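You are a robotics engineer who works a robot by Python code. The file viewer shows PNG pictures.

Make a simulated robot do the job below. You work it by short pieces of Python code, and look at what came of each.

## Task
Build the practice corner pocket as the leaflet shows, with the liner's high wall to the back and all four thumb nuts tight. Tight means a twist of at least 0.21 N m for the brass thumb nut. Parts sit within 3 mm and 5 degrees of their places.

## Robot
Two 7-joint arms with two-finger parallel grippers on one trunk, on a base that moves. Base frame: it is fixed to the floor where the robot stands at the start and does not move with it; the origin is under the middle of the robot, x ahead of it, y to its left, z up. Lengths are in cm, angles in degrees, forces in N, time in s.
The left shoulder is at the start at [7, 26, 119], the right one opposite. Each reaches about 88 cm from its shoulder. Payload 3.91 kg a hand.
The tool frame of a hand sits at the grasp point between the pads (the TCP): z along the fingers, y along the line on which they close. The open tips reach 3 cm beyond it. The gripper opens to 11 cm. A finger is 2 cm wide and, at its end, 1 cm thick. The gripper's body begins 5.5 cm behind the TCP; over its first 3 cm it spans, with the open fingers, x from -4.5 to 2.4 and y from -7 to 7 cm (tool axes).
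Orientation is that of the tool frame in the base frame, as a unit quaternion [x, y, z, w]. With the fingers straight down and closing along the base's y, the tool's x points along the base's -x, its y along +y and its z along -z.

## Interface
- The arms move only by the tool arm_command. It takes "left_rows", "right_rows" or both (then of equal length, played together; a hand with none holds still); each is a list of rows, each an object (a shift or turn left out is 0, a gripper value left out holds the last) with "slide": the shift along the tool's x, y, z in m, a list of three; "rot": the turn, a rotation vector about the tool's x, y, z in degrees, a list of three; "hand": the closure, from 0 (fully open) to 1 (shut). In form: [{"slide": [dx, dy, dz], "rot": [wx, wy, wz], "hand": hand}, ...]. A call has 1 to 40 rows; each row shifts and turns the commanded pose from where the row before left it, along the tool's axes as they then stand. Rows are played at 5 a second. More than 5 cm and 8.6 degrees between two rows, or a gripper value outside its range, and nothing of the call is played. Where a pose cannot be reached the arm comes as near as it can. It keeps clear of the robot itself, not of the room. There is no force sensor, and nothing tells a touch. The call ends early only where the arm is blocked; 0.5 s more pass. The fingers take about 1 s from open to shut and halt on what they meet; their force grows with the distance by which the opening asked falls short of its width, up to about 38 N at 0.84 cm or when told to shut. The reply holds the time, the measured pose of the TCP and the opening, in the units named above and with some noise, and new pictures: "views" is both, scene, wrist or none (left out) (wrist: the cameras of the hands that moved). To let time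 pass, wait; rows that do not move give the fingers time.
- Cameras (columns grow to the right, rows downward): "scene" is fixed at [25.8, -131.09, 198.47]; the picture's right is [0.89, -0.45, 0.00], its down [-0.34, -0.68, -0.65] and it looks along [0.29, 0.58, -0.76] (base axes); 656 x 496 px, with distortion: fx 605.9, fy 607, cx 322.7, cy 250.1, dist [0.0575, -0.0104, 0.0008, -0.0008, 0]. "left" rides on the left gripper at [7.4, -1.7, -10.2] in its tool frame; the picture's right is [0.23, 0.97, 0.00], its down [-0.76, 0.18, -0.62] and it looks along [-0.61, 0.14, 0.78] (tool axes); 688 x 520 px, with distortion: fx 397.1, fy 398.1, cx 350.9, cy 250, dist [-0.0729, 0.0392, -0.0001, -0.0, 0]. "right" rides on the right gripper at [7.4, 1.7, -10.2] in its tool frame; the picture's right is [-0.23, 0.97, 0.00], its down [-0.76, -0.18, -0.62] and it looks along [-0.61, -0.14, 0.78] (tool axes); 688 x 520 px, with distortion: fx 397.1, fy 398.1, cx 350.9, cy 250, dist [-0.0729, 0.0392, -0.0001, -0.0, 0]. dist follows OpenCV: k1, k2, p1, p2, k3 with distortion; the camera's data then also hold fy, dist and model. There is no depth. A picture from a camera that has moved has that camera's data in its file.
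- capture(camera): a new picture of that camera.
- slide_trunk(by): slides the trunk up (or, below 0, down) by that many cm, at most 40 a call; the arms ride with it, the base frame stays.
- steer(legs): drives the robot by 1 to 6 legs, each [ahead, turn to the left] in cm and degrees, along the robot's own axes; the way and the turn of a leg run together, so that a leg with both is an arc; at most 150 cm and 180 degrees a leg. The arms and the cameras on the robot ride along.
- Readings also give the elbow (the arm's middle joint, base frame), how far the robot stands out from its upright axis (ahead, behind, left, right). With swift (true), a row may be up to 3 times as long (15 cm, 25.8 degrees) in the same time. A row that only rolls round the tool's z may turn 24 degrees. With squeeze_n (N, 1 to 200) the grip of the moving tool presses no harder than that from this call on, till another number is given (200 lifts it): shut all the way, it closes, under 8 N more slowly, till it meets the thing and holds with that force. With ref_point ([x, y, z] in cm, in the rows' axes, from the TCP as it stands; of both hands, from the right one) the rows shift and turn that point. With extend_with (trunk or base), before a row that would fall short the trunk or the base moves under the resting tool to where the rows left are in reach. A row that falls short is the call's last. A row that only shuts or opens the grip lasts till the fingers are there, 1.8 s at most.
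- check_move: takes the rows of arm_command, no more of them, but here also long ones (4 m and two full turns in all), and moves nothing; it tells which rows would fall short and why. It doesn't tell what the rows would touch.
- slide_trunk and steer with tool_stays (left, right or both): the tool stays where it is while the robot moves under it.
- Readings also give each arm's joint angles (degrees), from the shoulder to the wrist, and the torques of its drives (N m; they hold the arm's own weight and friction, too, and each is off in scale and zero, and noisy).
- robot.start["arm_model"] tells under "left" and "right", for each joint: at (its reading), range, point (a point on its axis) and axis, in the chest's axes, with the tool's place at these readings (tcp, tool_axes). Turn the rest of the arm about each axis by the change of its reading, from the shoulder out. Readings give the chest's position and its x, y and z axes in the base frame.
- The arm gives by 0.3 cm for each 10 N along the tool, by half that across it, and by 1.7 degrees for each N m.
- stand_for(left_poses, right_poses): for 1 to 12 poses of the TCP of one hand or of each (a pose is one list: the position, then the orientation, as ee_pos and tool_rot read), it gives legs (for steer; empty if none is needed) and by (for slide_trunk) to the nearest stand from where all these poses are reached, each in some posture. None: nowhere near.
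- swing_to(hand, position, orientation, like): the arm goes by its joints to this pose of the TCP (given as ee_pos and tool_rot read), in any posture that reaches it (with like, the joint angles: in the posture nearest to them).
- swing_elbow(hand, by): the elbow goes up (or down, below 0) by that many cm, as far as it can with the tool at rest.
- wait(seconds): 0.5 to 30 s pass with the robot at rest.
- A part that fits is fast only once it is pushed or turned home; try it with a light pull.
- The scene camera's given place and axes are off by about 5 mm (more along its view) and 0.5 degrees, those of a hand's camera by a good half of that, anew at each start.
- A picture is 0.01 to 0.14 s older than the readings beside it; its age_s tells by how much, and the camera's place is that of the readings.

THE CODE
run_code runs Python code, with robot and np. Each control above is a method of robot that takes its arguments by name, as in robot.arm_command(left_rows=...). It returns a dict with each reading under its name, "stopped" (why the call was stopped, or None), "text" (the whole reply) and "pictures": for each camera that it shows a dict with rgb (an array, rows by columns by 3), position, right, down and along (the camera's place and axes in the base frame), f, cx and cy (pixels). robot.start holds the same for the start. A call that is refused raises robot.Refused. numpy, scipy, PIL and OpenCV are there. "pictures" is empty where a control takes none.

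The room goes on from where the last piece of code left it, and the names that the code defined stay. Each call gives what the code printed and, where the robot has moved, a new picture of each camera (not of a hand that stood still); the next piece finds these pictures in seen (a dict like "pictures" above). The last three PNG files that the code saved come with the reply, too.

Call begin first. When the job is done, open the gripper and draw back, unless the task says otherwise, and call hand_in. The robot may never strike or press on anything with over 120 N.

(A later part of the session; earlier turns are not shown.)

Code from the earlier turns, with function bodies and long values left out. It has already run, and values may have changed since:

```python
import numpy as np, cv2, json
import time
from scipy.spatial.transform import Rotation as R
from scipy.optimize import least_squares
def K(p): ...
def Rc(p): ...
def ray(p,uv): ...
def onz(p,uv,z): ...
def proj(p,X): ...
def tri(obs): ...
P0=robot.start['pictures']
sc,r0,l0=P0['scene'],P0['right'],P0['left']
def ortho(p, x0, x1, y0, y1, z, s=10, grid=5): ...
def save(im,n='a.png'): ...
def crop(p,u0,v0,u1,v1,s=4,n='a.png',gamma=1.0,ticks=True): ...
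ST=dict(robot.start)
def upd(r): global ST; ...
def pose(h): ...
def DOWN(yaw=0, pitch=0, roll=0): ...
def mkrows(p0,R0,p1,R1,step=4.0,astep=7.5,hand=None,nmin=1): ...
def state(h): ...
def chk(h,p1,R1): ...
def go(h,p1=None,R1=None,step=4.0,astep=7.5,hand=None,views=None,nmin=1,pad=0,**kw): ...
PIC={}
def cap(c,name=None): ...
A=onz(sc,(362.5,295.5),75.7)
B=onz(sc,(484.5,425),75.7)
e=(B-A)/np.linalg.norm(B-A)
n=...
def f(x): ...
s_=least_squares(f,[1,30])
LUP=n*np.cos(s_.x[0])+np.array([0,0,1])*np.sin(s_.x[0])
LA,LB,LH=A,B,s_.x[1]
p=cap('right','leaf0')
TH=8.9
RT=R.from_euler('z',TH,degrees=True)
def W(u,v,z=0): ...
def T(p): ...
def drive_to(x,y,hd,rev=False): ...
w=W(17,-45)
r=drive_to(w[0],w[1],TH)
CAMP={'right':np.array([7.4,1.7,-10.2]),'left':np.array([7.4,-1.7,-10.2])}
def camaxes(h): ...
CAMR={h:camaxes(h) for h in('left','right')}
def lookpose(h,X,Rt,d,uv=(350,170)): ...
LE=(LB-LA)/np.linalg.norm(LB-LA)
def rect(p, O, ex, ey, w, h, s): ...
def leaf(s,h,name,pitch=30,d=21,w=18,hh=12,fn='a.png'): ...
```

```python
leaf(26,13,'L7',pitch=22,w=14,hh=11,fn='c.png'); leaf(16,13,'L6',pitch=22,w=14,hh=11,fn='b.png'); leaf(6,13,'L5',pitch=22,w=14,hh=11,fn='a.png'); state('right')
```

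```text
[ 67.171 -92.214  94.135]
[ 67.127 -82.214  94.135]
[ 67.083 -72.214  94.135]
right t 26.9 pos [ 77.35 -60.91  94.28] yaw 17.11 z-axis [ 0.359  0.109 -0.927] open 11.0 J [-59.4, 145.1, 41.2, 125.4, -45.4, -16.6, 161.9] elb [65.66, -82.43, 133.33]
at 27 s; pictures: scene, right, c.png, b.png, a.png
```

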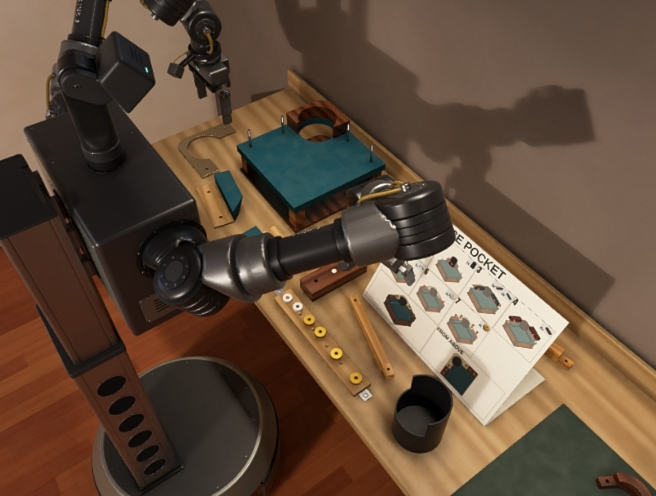

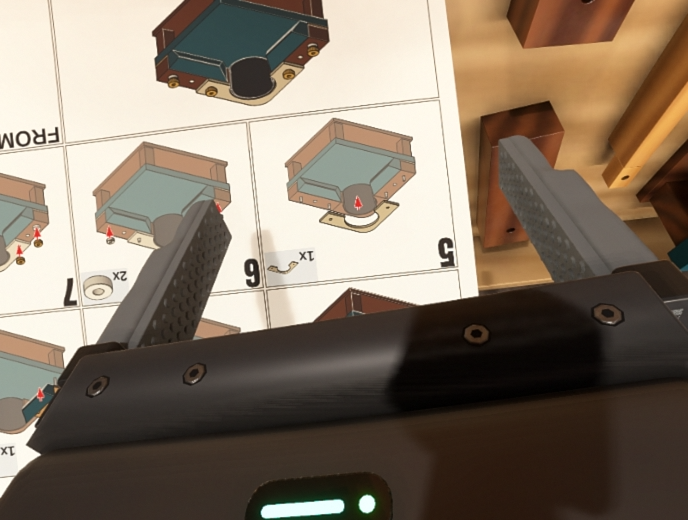

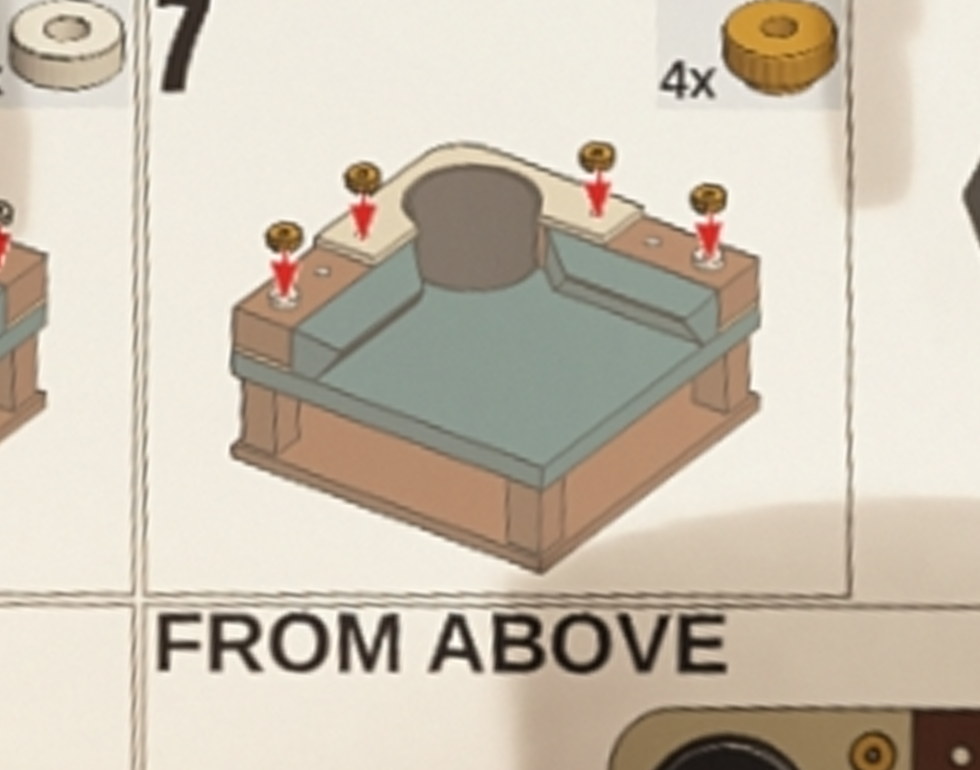

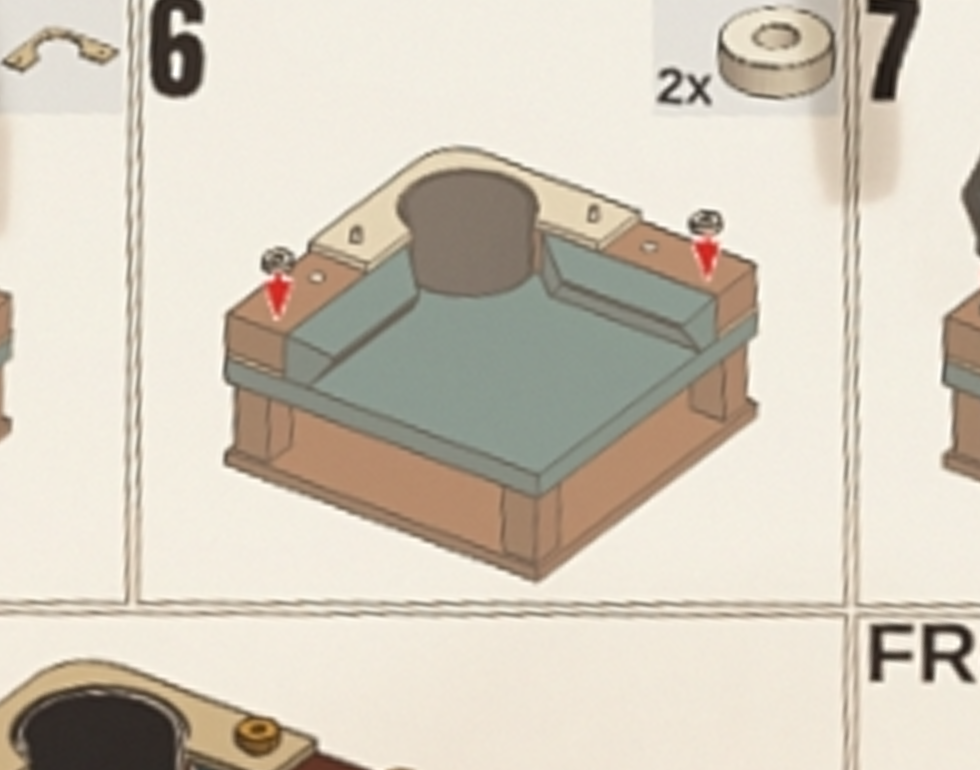

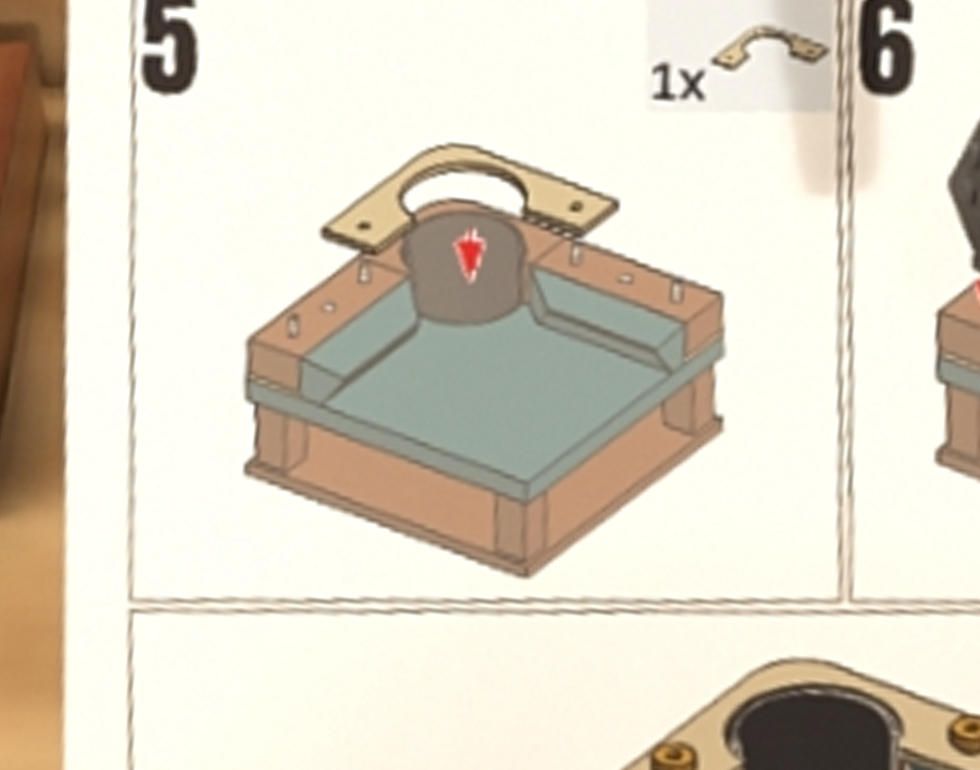

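```python
save(rect(PIC['L5'],LA+LE*4+LUP*9,LE,-LUP,14,9,80),'a.png')
save(rect(PIC['L7'],LA+LE*24+LUP*9,LE,-LUP,14,9,80),'b.png')
save(rect(PIC['L3'],LA+LE*10+LUP*27,LE,-LUP,12,10,80),'c.png')
```

```text
at 27 s; pictures: a.png, b.png, c.png
```

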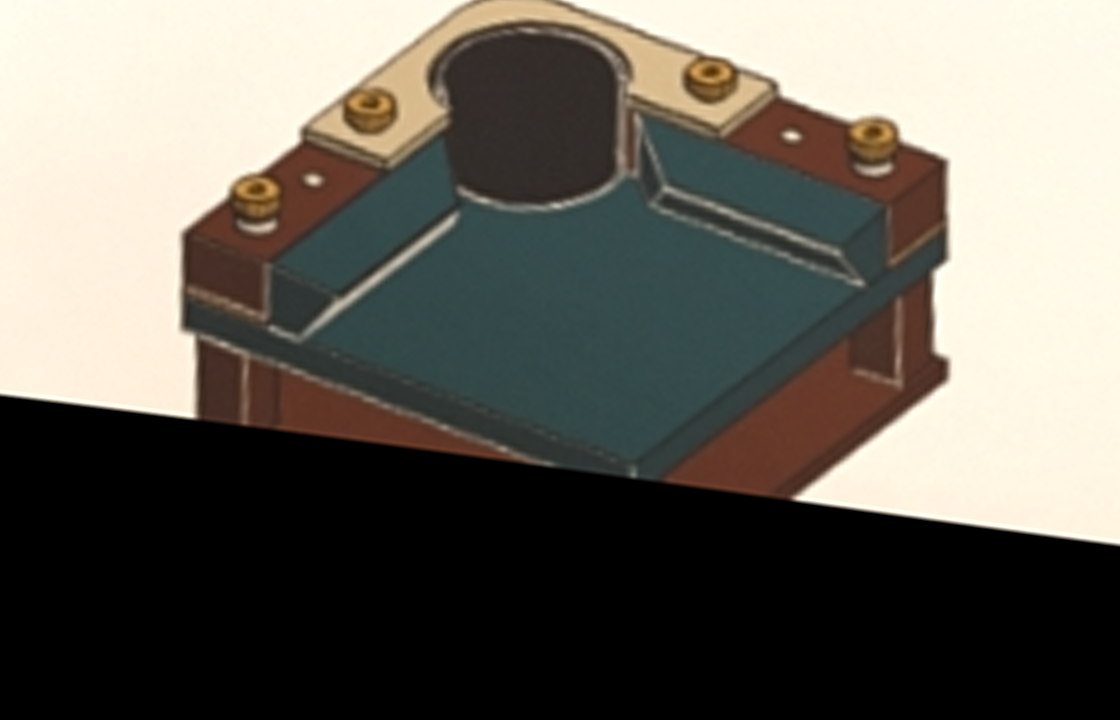

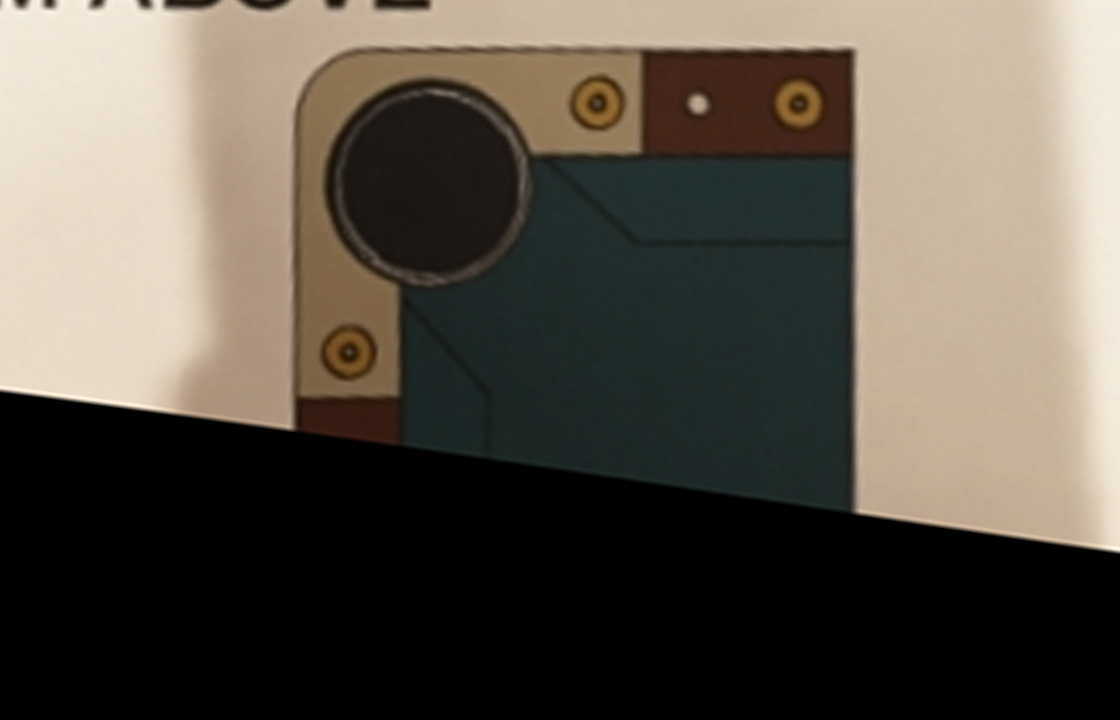

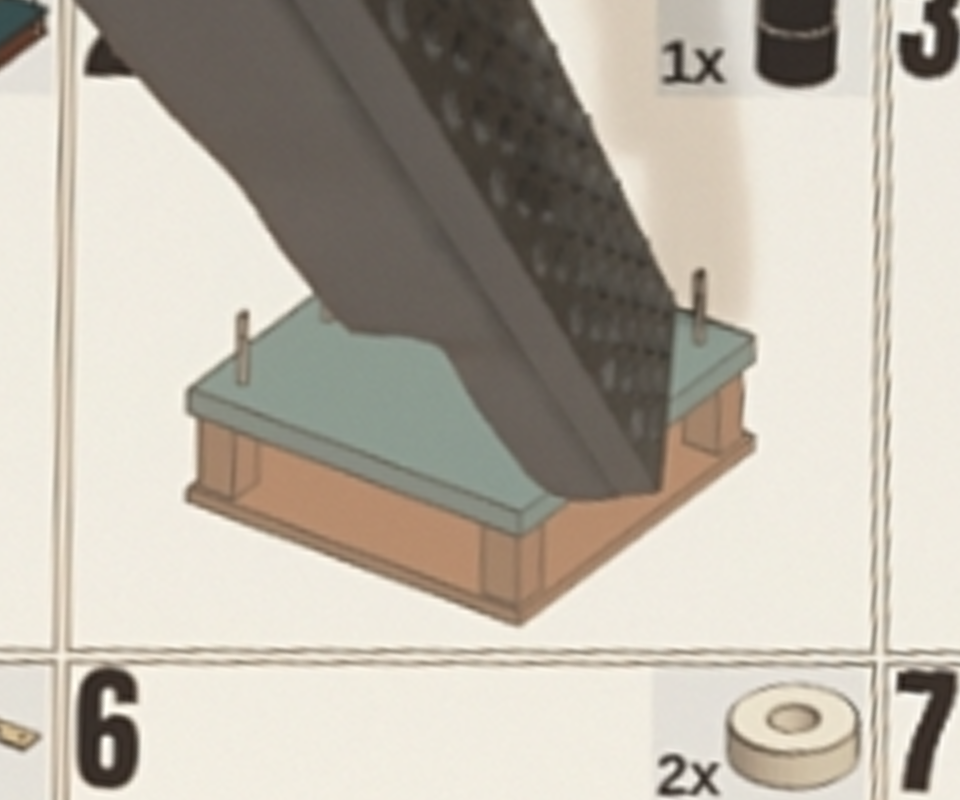

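```python
go('right',W(62,-68,106),DOWN(TH,5))
L=[]
for i in range(8):
    p=cap('right'); L.append(np.r_[ST['right_ee_pos'],np.degrees((DOWN(TH,5).inv()*pose('right')[1]).as_rotvec()),ST['robot x, y, heading'],ST['chest position'],ST['right_joint torques'][-1],p['position']])
L=np.array(L);print(L);print(L.std(0)); print(W(62,-68,106)); print(ST['t'])
```

```text
[[ 74.45  -59.16  101.03   -0.971  -6.806  -3.736  23.26  -41.78    8.7
   23.35  -42.05  118.98    0.05   65.02  -59.66  109.75 ]
 [ 74.45  -59.16  101.03   -0.971  -6.806  -3.736  23.26  -41.78    8.7
   23.35  -42.05  118.98    0.05   65.02  -59.66  109.75 ]
 [ 74.45  -59.16  101.03   -0.971  -6.806  -3.736  23.26  -41.78    8.7
   23.35  -42.05  118.98    0.05   65.02  -59.66  109.75 ]
 [ 74.45  -59.16  101.03   -0.971  -6.806  -3.736  23.26  -41.78    8.7
   23.35  -42.05  118.98    0.05   65.02  -59.66  109.75 ]
 [ 74.45  -59.16  101.03   -0.971  -6.806  -3.736  23.26  -41.78    8.7
   23.35  -42.05  118.98    0.05   65.02  -59.66  109.75 ]
 [ 74.45  -59.16  101.03   -0.971  -6.806  -3.736  23.26  -41.78    8.7
   23.35  -42.05  118.98    0.05   65.02  -59.66  109.75 ]
 [ 74.45  -59.16  101.03   -0.971  -6.806  -3.736  23.26  -41.78    8.7
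   23.35  -42.05  118.98    0.05   65.02  -59.66  109.75 ]
 [ 74.45  -59.16  101.03   -0.971  -6.806  -3.736  23.26  -41.78    8.7
   23.35  -42.05  118.98    0.05   65.02  -59.66  109.75 ]]
[0. 0. 0. 0. 0. 0. 0. 0. 0. 0. 0. 0. 0. 0. 0. 0.]
[ 71.774 -57.589 106.   ]
27.9
at 28 s; pictures: scene, right
```

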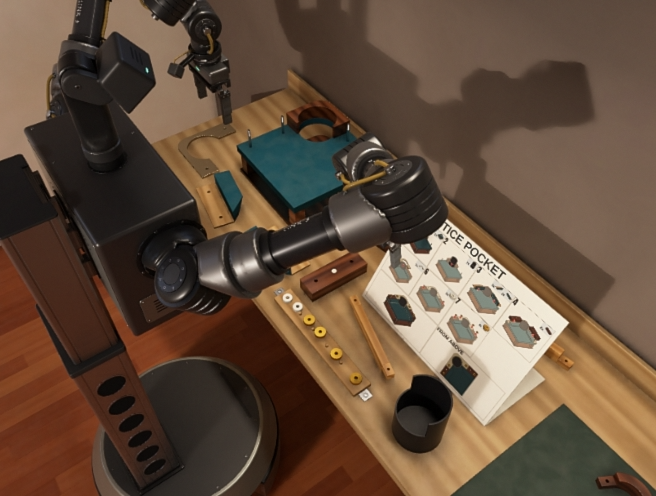

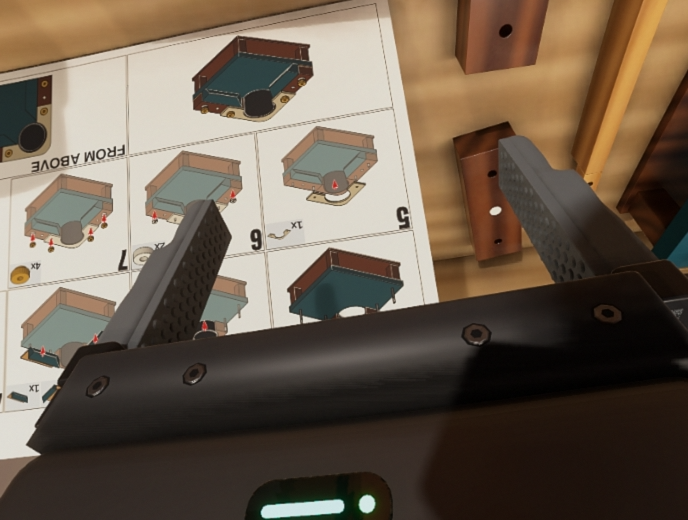

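```python
AM=robot.start['arm_model']
def fk_chest(h,q,pts=False):
    m=AM[h]; Rr=np.eye(3); t=np.zeros(3); P=[];AX=[]
    for i in range(7):
        a=np.array(m['axis'][i]);a/=np.linalg.norm(a); c=np.array(m['point'][i])
        P.append(Rr@c+t);AX.append(Rr@a)
        Ri=cv2.Rodrigues(a*np.radians(q[i]-m['at'][i]))[0]
        t=t+Rr@(c-Ri@c); Rr=Rr@Ri
    p=Rr@np.array(m['tcp'])+t; M=Rr@np.array(m['tool_axes']).T
    return (p,M,np.array(P),np.array(AX)) if pts else (p,M)
def chest(): return np.array(ST['chest position']),np.array(ST['chest axes']).T
def fk(h,q,ch=None):
    c,A=ch or chest(); p,M,P,_=fk_chest(h,q,True); return c+A@p,A@M,c+P@A.T
for h in('left','right'):
    p,M,P=fk(h,ST[h+'_joint angles']); print(p,ST[h+'_ee_pos'],np.degrees((R.from_matrix(M).inv()*pose(h)[1]).as_rotvec()),P[3],ST[h+'_elbow'])
state('right')
RNG=np.array(AM['left']['range'])
def ik(h,pos,Rt,q0,ch=None,w=0.02,qref=None,it=60):
    c,A=ch or chest(); pt=A.T@(np.array(pos)-c); Mt=A.T@Rt.as_matrix()
    q=np.array(q0,float); mid=RNG.mean(1); half=(RNG[:,1]-RNG[:,0])/2
    for k in range(it):
        p,M,P,AX=fk_chest(h,q,True)
        e=np.r_[(pt-p)/30,cv2.Rodrigues(Mt@M.T)[0][:,0]]
        J=np.r_[np.cross(AX,p-P).T/30,AX.T]
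        Jp=J.T@np.linalg.inv(J@J.T+1e-4*np.eye(6))
        x=(q-mid)/half; g=-x**7*0.6 if qref is None else np.radians(qref-q)*0.3
        dq=Jp@e+(np.eye(7)-Jp@J)@g*(1 if k<it-8 else 0)
        dq*=min(1,0.4/np.abs(dq).max())
        q=np.clip(q+np.degrees(dq),RNG[:,0],RNG[:,1])
    p,M=fk_chest(h,q); err=np.linalg.norm(p-pt)+30*np.linalg.norm(cv2.Rodrigues(Mt@M.T)[0])
    return q,err,min((q-RNG[:,0]).min(),(RNG[:,1]-q).min())
def iks(h,pos,Rt,ch=None,n=25,show=True):
    rs=np.random.RandomState(0);out=[]
    for i in range(n):
        q,e,m=ik(h,pos,Rt,rs.uniform(RNG[:,0],RNG[:,1]),ch,it=90)
        if e<0.2 and not any(np.abs(q-o[0]).max()<20 for o in out): out.append((q,m))
    out.sort(key=lambda o:-o[1])
    if show:
        for q,m in out: print(np.round(q),'margin %.0f'%m,'elbow(T)',np.round(T(fk(h,q,ch)[2][3])))
    return out
_go=go
def go(h,p1=None,R1=None,**kw):
    p0,R0=pose(h); r=_go(h,p1,R1,**kw); p,q=pose(h)
    dp=np.linalg.norm(p-(p0 if p1 is None else p1)); da=np.degrees(((R0 if R1 is None else R1).inv()*q).magnitude())
    if dp>0.8 or da>2:
        print('SHORT by %.2f cm %.1f deg'%(dp,da)); print('\n'.join(l for l in r['text'].split('\n') if not any(l.startswith(k) for k in('left_','right_','chest','stands','trunk','robot x','t:'))))
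        r['short']=True
    return r
for yaw in(0,90,180,-90):
    print('R yaw',yaw); iks('right',W(55,-70,85),DOWN(TH+yaw))
for yaw in(0,90,180,-90):
    print('L yaw',yaw); iks('left',W(80,-15,92),DOWN(TH+yaw))
```

```text
[ 55.579 -14.775 114.972] [55.49, -14.82, 115.03] [-0.009 -0.013  0.044] [ 43.87    7.456 143.853] [44.02, 7.19, 144.09]
[ 74.416 -59.208 100.929] [74.45, -59.16, 101.03] [ 0.023 -0.104  0.004] [ 64.037 -81.08  137.469] [63.74, -80.79, 137.71]
right t 27.9 pos [ 74.45 -59.16 101.03] yaw 12.65 z-axis [ 0.198  0.052 -0.979] open 11.0 J [-52.6, 146.8, 51.3, 125.6, -57.4, 4.4, 172.4] elb [63.74, -80.79, 137.71]
R yaw 0
R yaw 90
[  95.   36. -117.  130.  -69.  -12.   90.] margin 14 elbow(T) [ 55. -92. 120.]
R yaw 180
[  95.   36. -117.  130.  -69.  -12.    0.] margin 14 elbow(T) [ 55. -92. 120.]
R yaw -90
[  95.   36. -117.  130.  -69.  -12.  -90.] margin 14 elbow(T) [ 55. -92. 120.]
L yaw 0
[ 101.  -17.  117.   68.   71.   19. -142.] margin 6 elbow(T) [ 60. -27. 125.]
L yaw 90
[ 103.   25. -122.   69.  -68.   20. -135.] margin 16 elbow(T) [ 59.  -6. 125.]
[103. -16. 122.  69.  67.  21. -54.] margin 7 elbow(T) [ 60. -27. 126.]
L yaw 180
[ 102.   25. -119.   68.  -71.   19.  -46.] margin 13 elbow(T) [ 59.  -6. 125.]
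[103. -16. 122.  69.  67.  21.  36.] margin 7 elbow(T) [ 60. -27. 126.]
L yaw -90
[ 102.   25. -119.   68.  -71.   19.   44.] margin 13 elbow(T) [ 59.  -6. 125.]
[104. -15. 124.  70.  65.  22. 125.] margin 8 elbow(T) [ 60. -27. 126.]
at 28 s; pictures: none, as the robot has not moved
```

```python
def best_down(h,rel,seeds):
    best=(-99,None)
    for q0 in seeds:
        p,M=fk_chest(h,q0)
        old=RNG.copy(); RNG[6]=[-1000,1000]
        q,e,m=ik(h,rel,DOWN(180),q0,(np.zeros(3),np.eye(3)),it=50); RNG[:]=old
        if e<0.2 and m>best[0]: best=(m,q)
    return best
seeds=[[95,36,-117,130,-69,-12,0],[70,30,-90,90,-60,20,0],[40,50,-60,90,-40,0,0],[0,100,30,90,-50,20,-30]]
t0=time.time()
for dz in(-30,-42,-54):
    print('dz',dz,' cols y=',list(range(-20,61,10)))
    for x in(25,35,45,55,65,72):
        row=[]
        for y in range(-20,61,10):
            m,q=best_down('left',[x,y,dz],seeds[:3]); row.append('%3d/%4d'%(m,q[6]) if q is not None else '   --   ')
        print(x,' '.join(row))
print(time.time()-t0)
```

```text
dz -30  cols y= [-20, -10, 0, 10, 20, 30, 40, 50, 60]
code11:29: RuntimeWarning: divide by zero encountered in scalar divide
  dq*=min(1,0.4/np.abs(dq).max())
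25    --       --      6/  56    --       --       --       --      7/ -49  24/ -71
35    --      4/  29  17/  32  11/  29   4/  19   3/   0   8/ -24   3/ -49   1/ -73
45    --      6/   9  18/  11  18/   7  16/  -1  14/ -16  11/ -35   9/ -55   7/ -76
55    --      0/ -14  16/  -9  17/ -12  16/ -20  14/ -32  13/ -47  11/ -65   9/ -86
65    --       --      2/ -26  13/ -36  14/ -41  13/ -51  11/ -65  13/ -83    --   
72    --       --       --       --       --       --       --       --       --   
dz -42  cols y= [-20, -10, 0, 10, 20, 30, 40, 50, 60]
25    --       --      8/  43  10/  43   2/  31   1/   2   7/ -33  19/ -60  34/ -78
35    --      4/  17  16/  21  16/  17  15/   5  15/ -13  16/ -37  19/ -59  21/ -78
45    --      5/  -3  16/   0  17/  -2  17/ -12  17/ -27  17/ -44  18/ -63  18/ -82
55    --       --     15/ -21  17/ -22  17/ -29  17/ -41  17/ -55  17/ -72  17/ -94
65    --       --       --     13/ -46  15/ -53  15/ -62  16/ -77    --       --   
72    --       --       --       --       --       --       --       --       --   
dz -54  cols y= [-20, -10, 0, 10, 20, 30, 40, 50, 60]
25    --      4/  11  12/  18  14/  14  16/  -3  23/ -31  28/ -57  38/ -73  48/ -84
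35    --      6/  -8  15/   0  17/  -5  19/ -17  22/ -36  27/ -55  32/ -71  35/ -86
45    --      4/ -53  16/ -21  19/ -22  20/ -31  22/ -44  25/ -60  27/ -76  28/ -93
55    --       --      6/ -59  19/ -45  20/ -48  22/ -58  23/ -71  24/ -89   0/ -61
65    --       --       --       --       --       --       --       --       --   
72    --       --       --       --       --       --       --       --       --   
21.76756739616394
at 28 s; pictures: none, as the robot has not moved
```

```python
upd(robot.slide_trunk(by=18)); state('right'); state('left')
def swing(h,p,Rt,like=None):
    a=dict(hand=h,position=[float(x) for x in p],orientation=Rt.as_quat().tolist())
    if like is not None:a['like']=[float(x) for x in like]
    r=upd(robot.swing_to(**a)); state(h); return r
oR=iks('right',W(58,-70,112),DOWN(TH+180)); oL=iks('left',W(60,-15,112),DOWN(TH+180))
```

```text
right t 30.7 pos [ 74.51 -59.16 118.98] yaw 12.76 z-axis [ 0.196  0.052 -0.979] open 11.0 J [-52.9, 146.6, 51.9, 125.6, -57.8, 4.4, 172.4] elb [64.15, -81.27, 155.39]
left t 30.7 pos [ 55.59 -14.91 132.95] yaw 8.60 z-axis [-0.002 -0.    -1.   ] open 11.01 J [141.6, 35.9, -105.7, 135.2, -70.5, 40.0, -169.5] elb [43.85, 7.57, 162.15]
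[ 110.   36. -117.  130.  -69.    4.    0.] margin 14 elbow(T) [ 54. -92. 147.]
[ 111.   45. -118.  126.  -71.    5.  -12.] margin 13 elbow(T) [ 51.   6. 146.]
[-57. 142.  40. 126. -53.   6. -11.] margin 5 elbow(T) [ 51.   2. 152.]
at 31 s; pictures: scene, right, left
```

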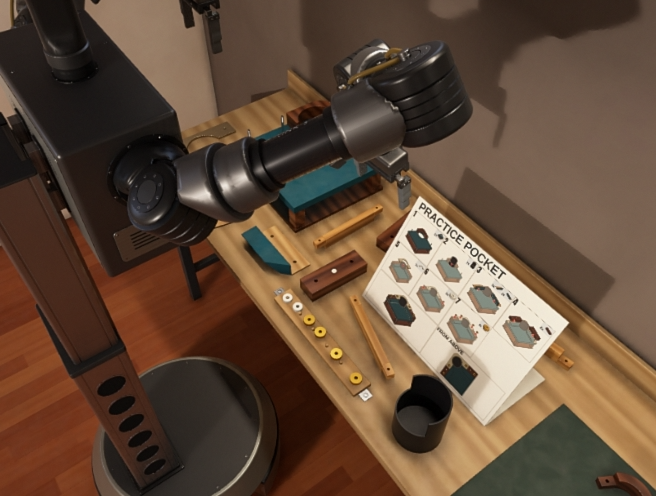

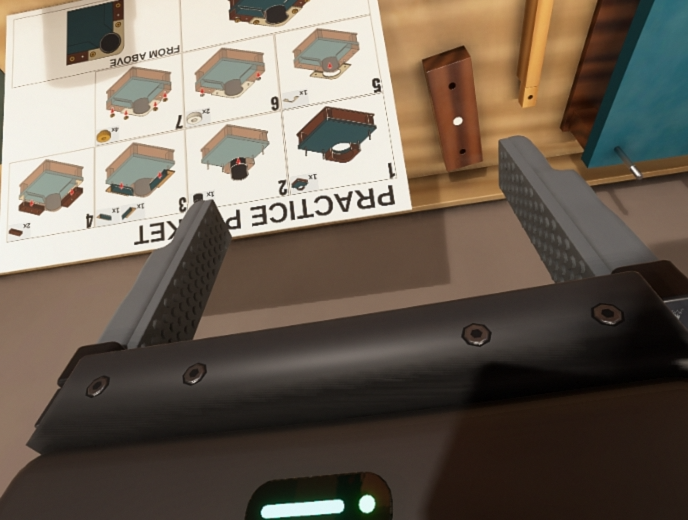

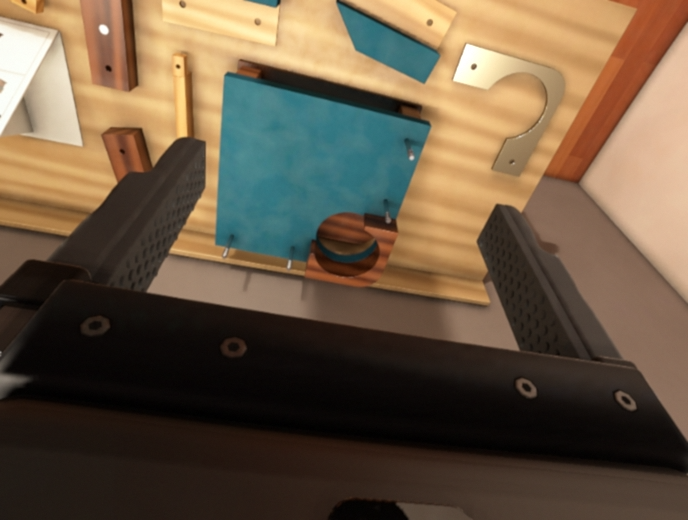

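```python
swing('right',W(58,-70,119),DOWN(TH+180),like=[115,36,-117,130,-69,10,0])
swing('left',W(60,-15,119),DOWN(TH+180),like=[115,45,-118,126,-71,10,-12])
```

```text
Traceback (most recent call last):
  File "code14", line 2, in <module>
    swing('right',W(58,-70,119),DOWN(TH+180),like=[115,36,-117,130,-69,10,0])
    ~~~~~^^^^^^^^^^^^^^^^^^^^^^^^^^^^^^^^^^^^^^^^^^^^^^^^^^^^^^^^^^^^^^^^^^^^
  File "code13", line 6, in swing
    r=upd(robot.swing_to(**a)); state(h); return r
          ~~~~~~~~~~~~~~^^^^^
Refused: it found no way there; nothing moved
at 31 s; pictures: scene
```

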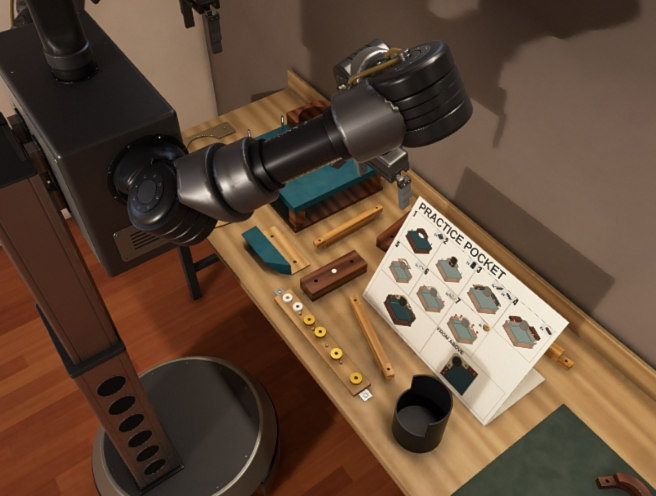

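```python
chk('right',W(48,-103,119),DOWN(TH-30))
go('right',W(48,-103,119),DOWN(TH-30)); state('right')
o=iks('right',W(45,-105,115),DOWN(TH+180))
try: swing('right',W(45,-105,115),DOWN(TH+180),like=[110,60,-110,110,-69,10,-70])
except robot.Refused as e: print(e)
```

```text
every row is in reach
right t 33.3 pos [ 63.15 -94.33 118.84] yaw -21.45 z-axis [-0.004  0.003 -1.   ] open 11.0 J [5.8, 112.8, -14.1, 118.0, -72.3, 16.5, 146.6] elb [41.13, -101.03, 151.37]
[119.  19. 104. 119.  56.  13. -48.] margin 25 elbow(T) [ 54. -86. 153.]
[  4. 120. -32. 119. -53.  14. -66.] margin 25 elbow(T) [  25. -105.  154.]
right t 37.9 pos [ 60.61 -96.73 115.05] yaw -171.28 z-axis [-0.     0.002 -1.   ] open 11.0 J [23.8, 106.4, -32.2, 117.4, -76.3, 10.0, -69.3] elb [38.59, -103.32, 146.63]
at 38 s; pictures: scene, right
```

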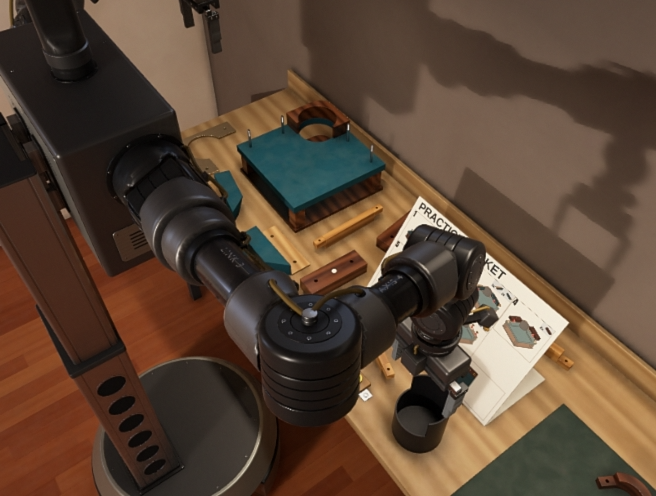

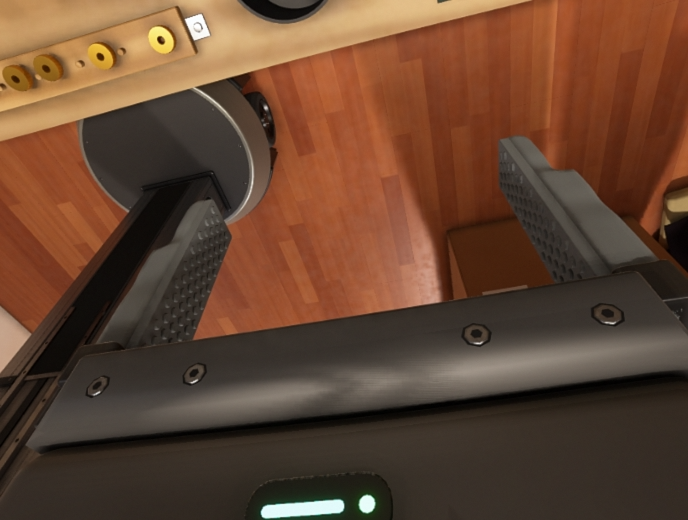

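```python
for tgt in ([58,-92,110],[60,-85,110],[62,-75,112]):
    o=iks('right',W(*tgt),DOWN(TH+180))
try: swing('right',W(58,-92,110),DOWN(TH+180),like=[105,50,-112,115,-70,10,-30])
except robot.Refused as e: print(e)
try: swing('left',W(60,-15,119),DOWN(TH+180),like=[115,45,-118,126,-71,10,-12])
except robot.Refused as e: print(e)
```

```text
[-45. 127.  16. 117. -48.   8. -40.] margin 20 elbow(T) [  42. -101.  152.]
[108.  -5. 115. 116.  61.   6. -19.] margin 18 elbow(T) [ 60. -71. 148.]
[ 111.   68. -120.  115.  -77.    3.  -45.] margin 7 elbow(T) [  39. -105.  142.]
[-52. 134.  26. 120. -48.   7. -29.] margin 13 elbow(T) [ 47. -97. 152.]
[ 109.   58. -119.  118.  -74.    3.  -32.] margin 10 elbow(T) [  45. -102.  143.]
[110. -14. 121. 119.  59.   5. -11.] margin 9 elbow(T) [ 59. -65. 148.]
[ 110.   42. -118.  120.  -70.    6.  -15.] margin 14 elbow(T) [ 52. -95. 146.]
[-58. 144.  42. 121. -54.   8. -13.] margin 3 elbow(T) [ 52. -92. 152.]
right t 41.1 pos [ 71.51 -81.8  110.12] yaw -171.17 z-axis [ 0.    -0.004 -1.   ] open 11.0 J [107.8, 68.7, -114.4, 115.0, -80.3, 2.5, -45.1] elb [54.91, -97.79, 140.62]
left t 44.6 pos [ 61.63  -5.43 119.05] yaw -171.17 z-axis [ 0.    -0.004 -1.   ] open 11.01 J [121.7, 45.3, -117.3, 126.4, -73.7, 15.3, -11.7] elb [47.45, 13.21, 150.93]
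at 45 s; pictures: scene, right, left
```

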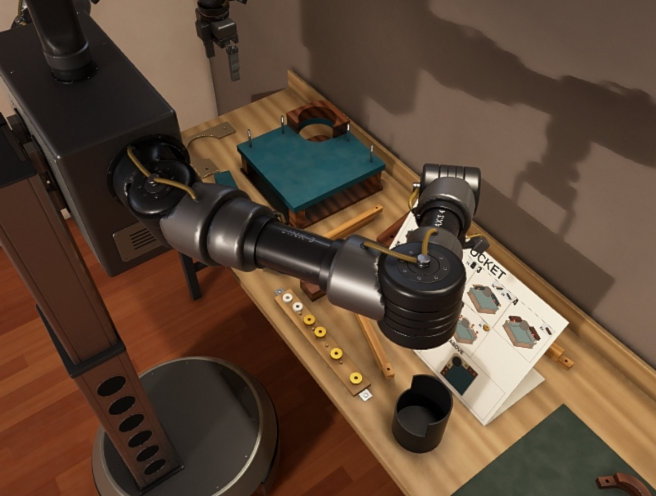

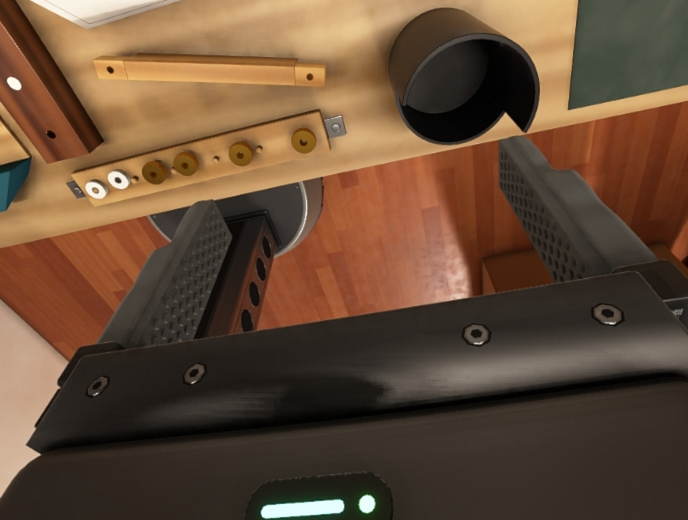

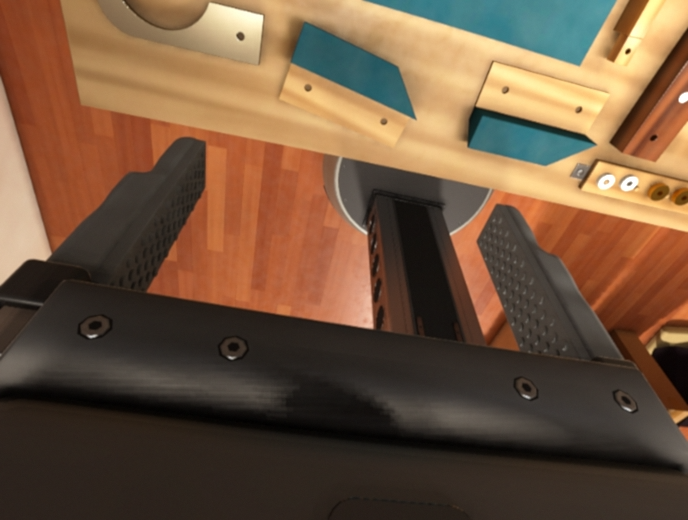

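```python
def avg(h,n=4):
    L=[];Q=[];TQ=[]
    for i in range(n):
        upd(robot.wait(seconds=0.5)); L.append(ST[h+'_ee_pos']);Q.append(ST[h+'_tool_rot']);TQ.append(ST[h+'_joint torques'])
    return np.array(L),R.from_quat(Q),np.array(TQ)
L,Q,TQ=avg('right',10); print(L.mean(0),L.std(0),np.degrees((Q.mean().inv()*Q).as_rotvec()).std(0),TQ.mean(0),TQ.std(0))
def shot(h,name,n=4):
    L,Q,TQ=avg(h,n); p=cap(h,name); p['tp']=L.mean(0); p['tR']=Q.mean(); p['base']=list(ST['robot x, y, heading']); return p
X=W(52,-60,78)
for i,yaw in enumerate((180,135,90)):
    Rt=DOWN(TH+yaw); pp=lookpose('right',X,Rt,26,(370,130)); print(T(pp))
    go('right',pp,Rt); state('right'); p=shot('right','cR%d'%i); save(p['rgb'],'abc'[i]+'.png')
```

```text
[ 71.544 -81.788 110.07 ] [0.005 0.004 0.   ] [0. 0. 0.] [14.263 -4.603  6.356 -0.86   0.072  0.029  0.05 ] [0.117 0.132 0.185 0.195 0.023 0.019 0.024]
[ 54.296 -59.284  91.904]
right t 52.4 pos [ 62.77 -50.16  92.06] yaw -171.05 z-axis [ 0.002  0.004 -1.   ] open 11.0 J [77.7, 17.9, -115.8, 113.7, -66.9, -22.5, 3.6] elb [70.66, -70.65, 127.68]
[ 54.13  -61.117  91.904]
right t 56.3 pos [ 62.95 -52.13  91.85] yaw 143.89 z-axis [ 0.003  0.003 -1.   ] open 11.0 J [75.1, 22.0, -112.8, 114.5, -69.2, -24.2, 45.6] elb [70.13, -72.99, 126.66]
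[ 52.716 -62.296  91.904]
right t 60.1 pos [ 61.65 -53.4   91.87] yaw 98.67 z-axis [ 0. -0. -1.] open 11.0 J [75.6, 23.1, -114.5, 117.9, -68.9, -25.5, 92.8] elb [70.11, -73.62, 126.79]
at 62 s; pictures: scene, right, a.png, b.png, c.png
```

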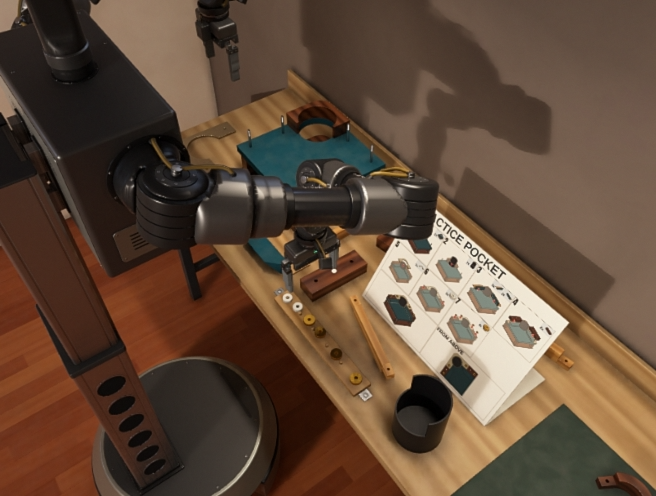

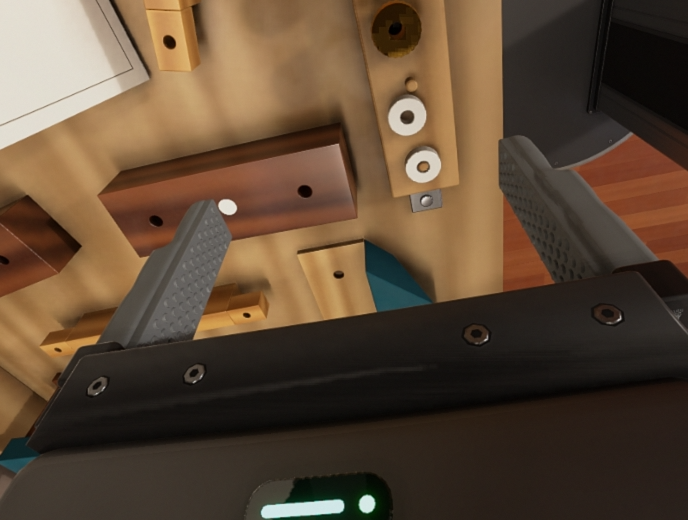

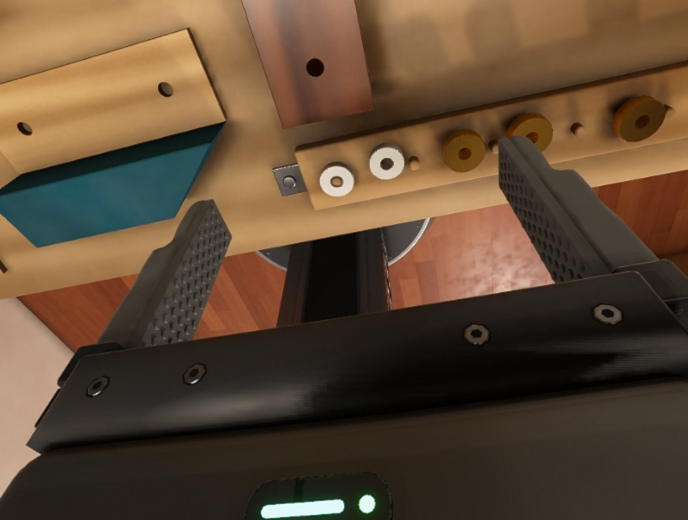

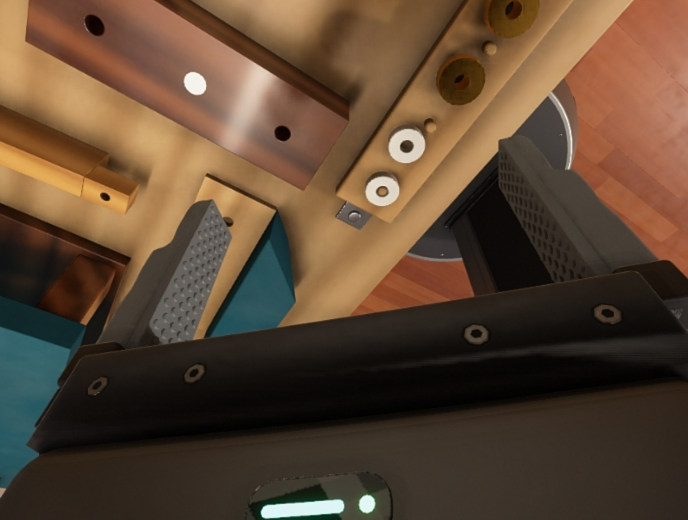

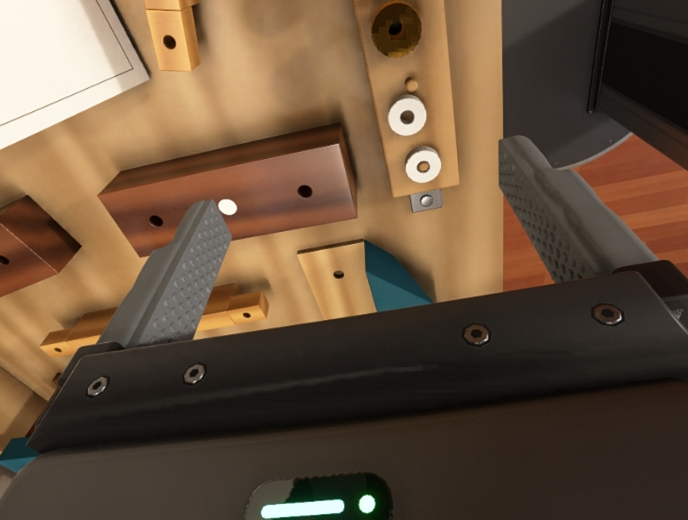

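```python
def shot(h,name,n=1):
    if n: upd(robot.wait(seconds=0.5*n))
    p=cap(h,name); p['base']=list(ST['robot x, y, heading']); return p
def sheet(names,fn='a.png',cols=2,sc=1):
    ims=[PIC[n]['rgb'].copy() for n in names]
    for im,n in zip(ims,names): cv2.putText(im,n,(10,510),0,0.8,(255,255,0),2)
    while len(ims)%cols: ims.append(np.zeros_like(ims[0]))
    save(np.vstack([np.hstack(ims[i:i+cols]) for i in range(0,len(ims),cols)]),fn)
X=W(54,-57,78)
for i,(yaw,pit,d) in enumerate(((60,0,34),(180,-15,36),(225,0,30),(270,0,27),(310,0,34),(270,-15,22))):
    Rt=DOWN(TH+yaw,pit); pp=lookpose('right',X,Rt,d,(370,140)); print(T(pp))
    go('right',pp,Rt); state('right'); p=shot('right','cR%d'%(i+3))
sheet(['cR%d'%i for i in range(3,9)])
```

```text
[ 51.227 -62.315  99.019]
right t 63.5 pos [ 60.46 -53.49  99.12] yaw 68.97 z-axis [-0.001 -0.006 -1.   ] open 11.0 J [88.1, 21.2, -116.3, 130.8, -70.3, -18.5, 136.4] elb [71.69, -72.37, 133.77]
[ 54.63  -56.829 101.831]
right t 67.9 pos [ 62.7  -47.48 101.77] yaw -171.01 z-axis [ 0.255  0.046 -0.966] open 11.0 J [96.9, 5.2, -122.9, 132.2, -69.0, -28.4, 33.7] elb [71.5, -61.98, 139.13]
[ 56.82  -53.578  95.347]
right t 70.5 pos [ 64.47 -44.24  95.46] yaw -125.90 z-axis [-0.001 -0.003 -1.   ] open 11.0 J [89.7, 6.2, -123.3, 110.1, -58.4, -11.1, -34.7] elb [71.79, -62.52, 134.67]
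[ 53.447 -53.768  92.592]
right t 72.6 pos [ 61.23 -44.92  92.61] yaw -81.08 z-axis [-0.002  0.001 -1.   ] open 11.0 J [85.7, 4.4, -126.9, 112.1, -56.3, -17.3, -76.3] elb [71.65, -61.73, 132.12]
[ 49.954 -52.577  99.019]
right t 75.1 pos [ 57.38 -44.23  98.93] yaw -41.11 z-axis [ 0.004  0.005 -1.   ] open 11.0 J [94.0, 0.1, -124.1, 124.8, -58.9, -15.5, -101.0] elb [71.3, -58.44, 137.99]
[ 53.234 -58.368  87.987]
right t 77.3 pos [ 61.67 -49.46  87.9 ] yaw -81.19 z-axis [-0.042  0.253 -0.967] open 11.0 J [74.6, 25.5, -123.7, 112.1, -40.0, -24.3, -104.9] elb [69.7, -75.39, 125.75]
at 78 s; pictures: scene, right, a.png
```

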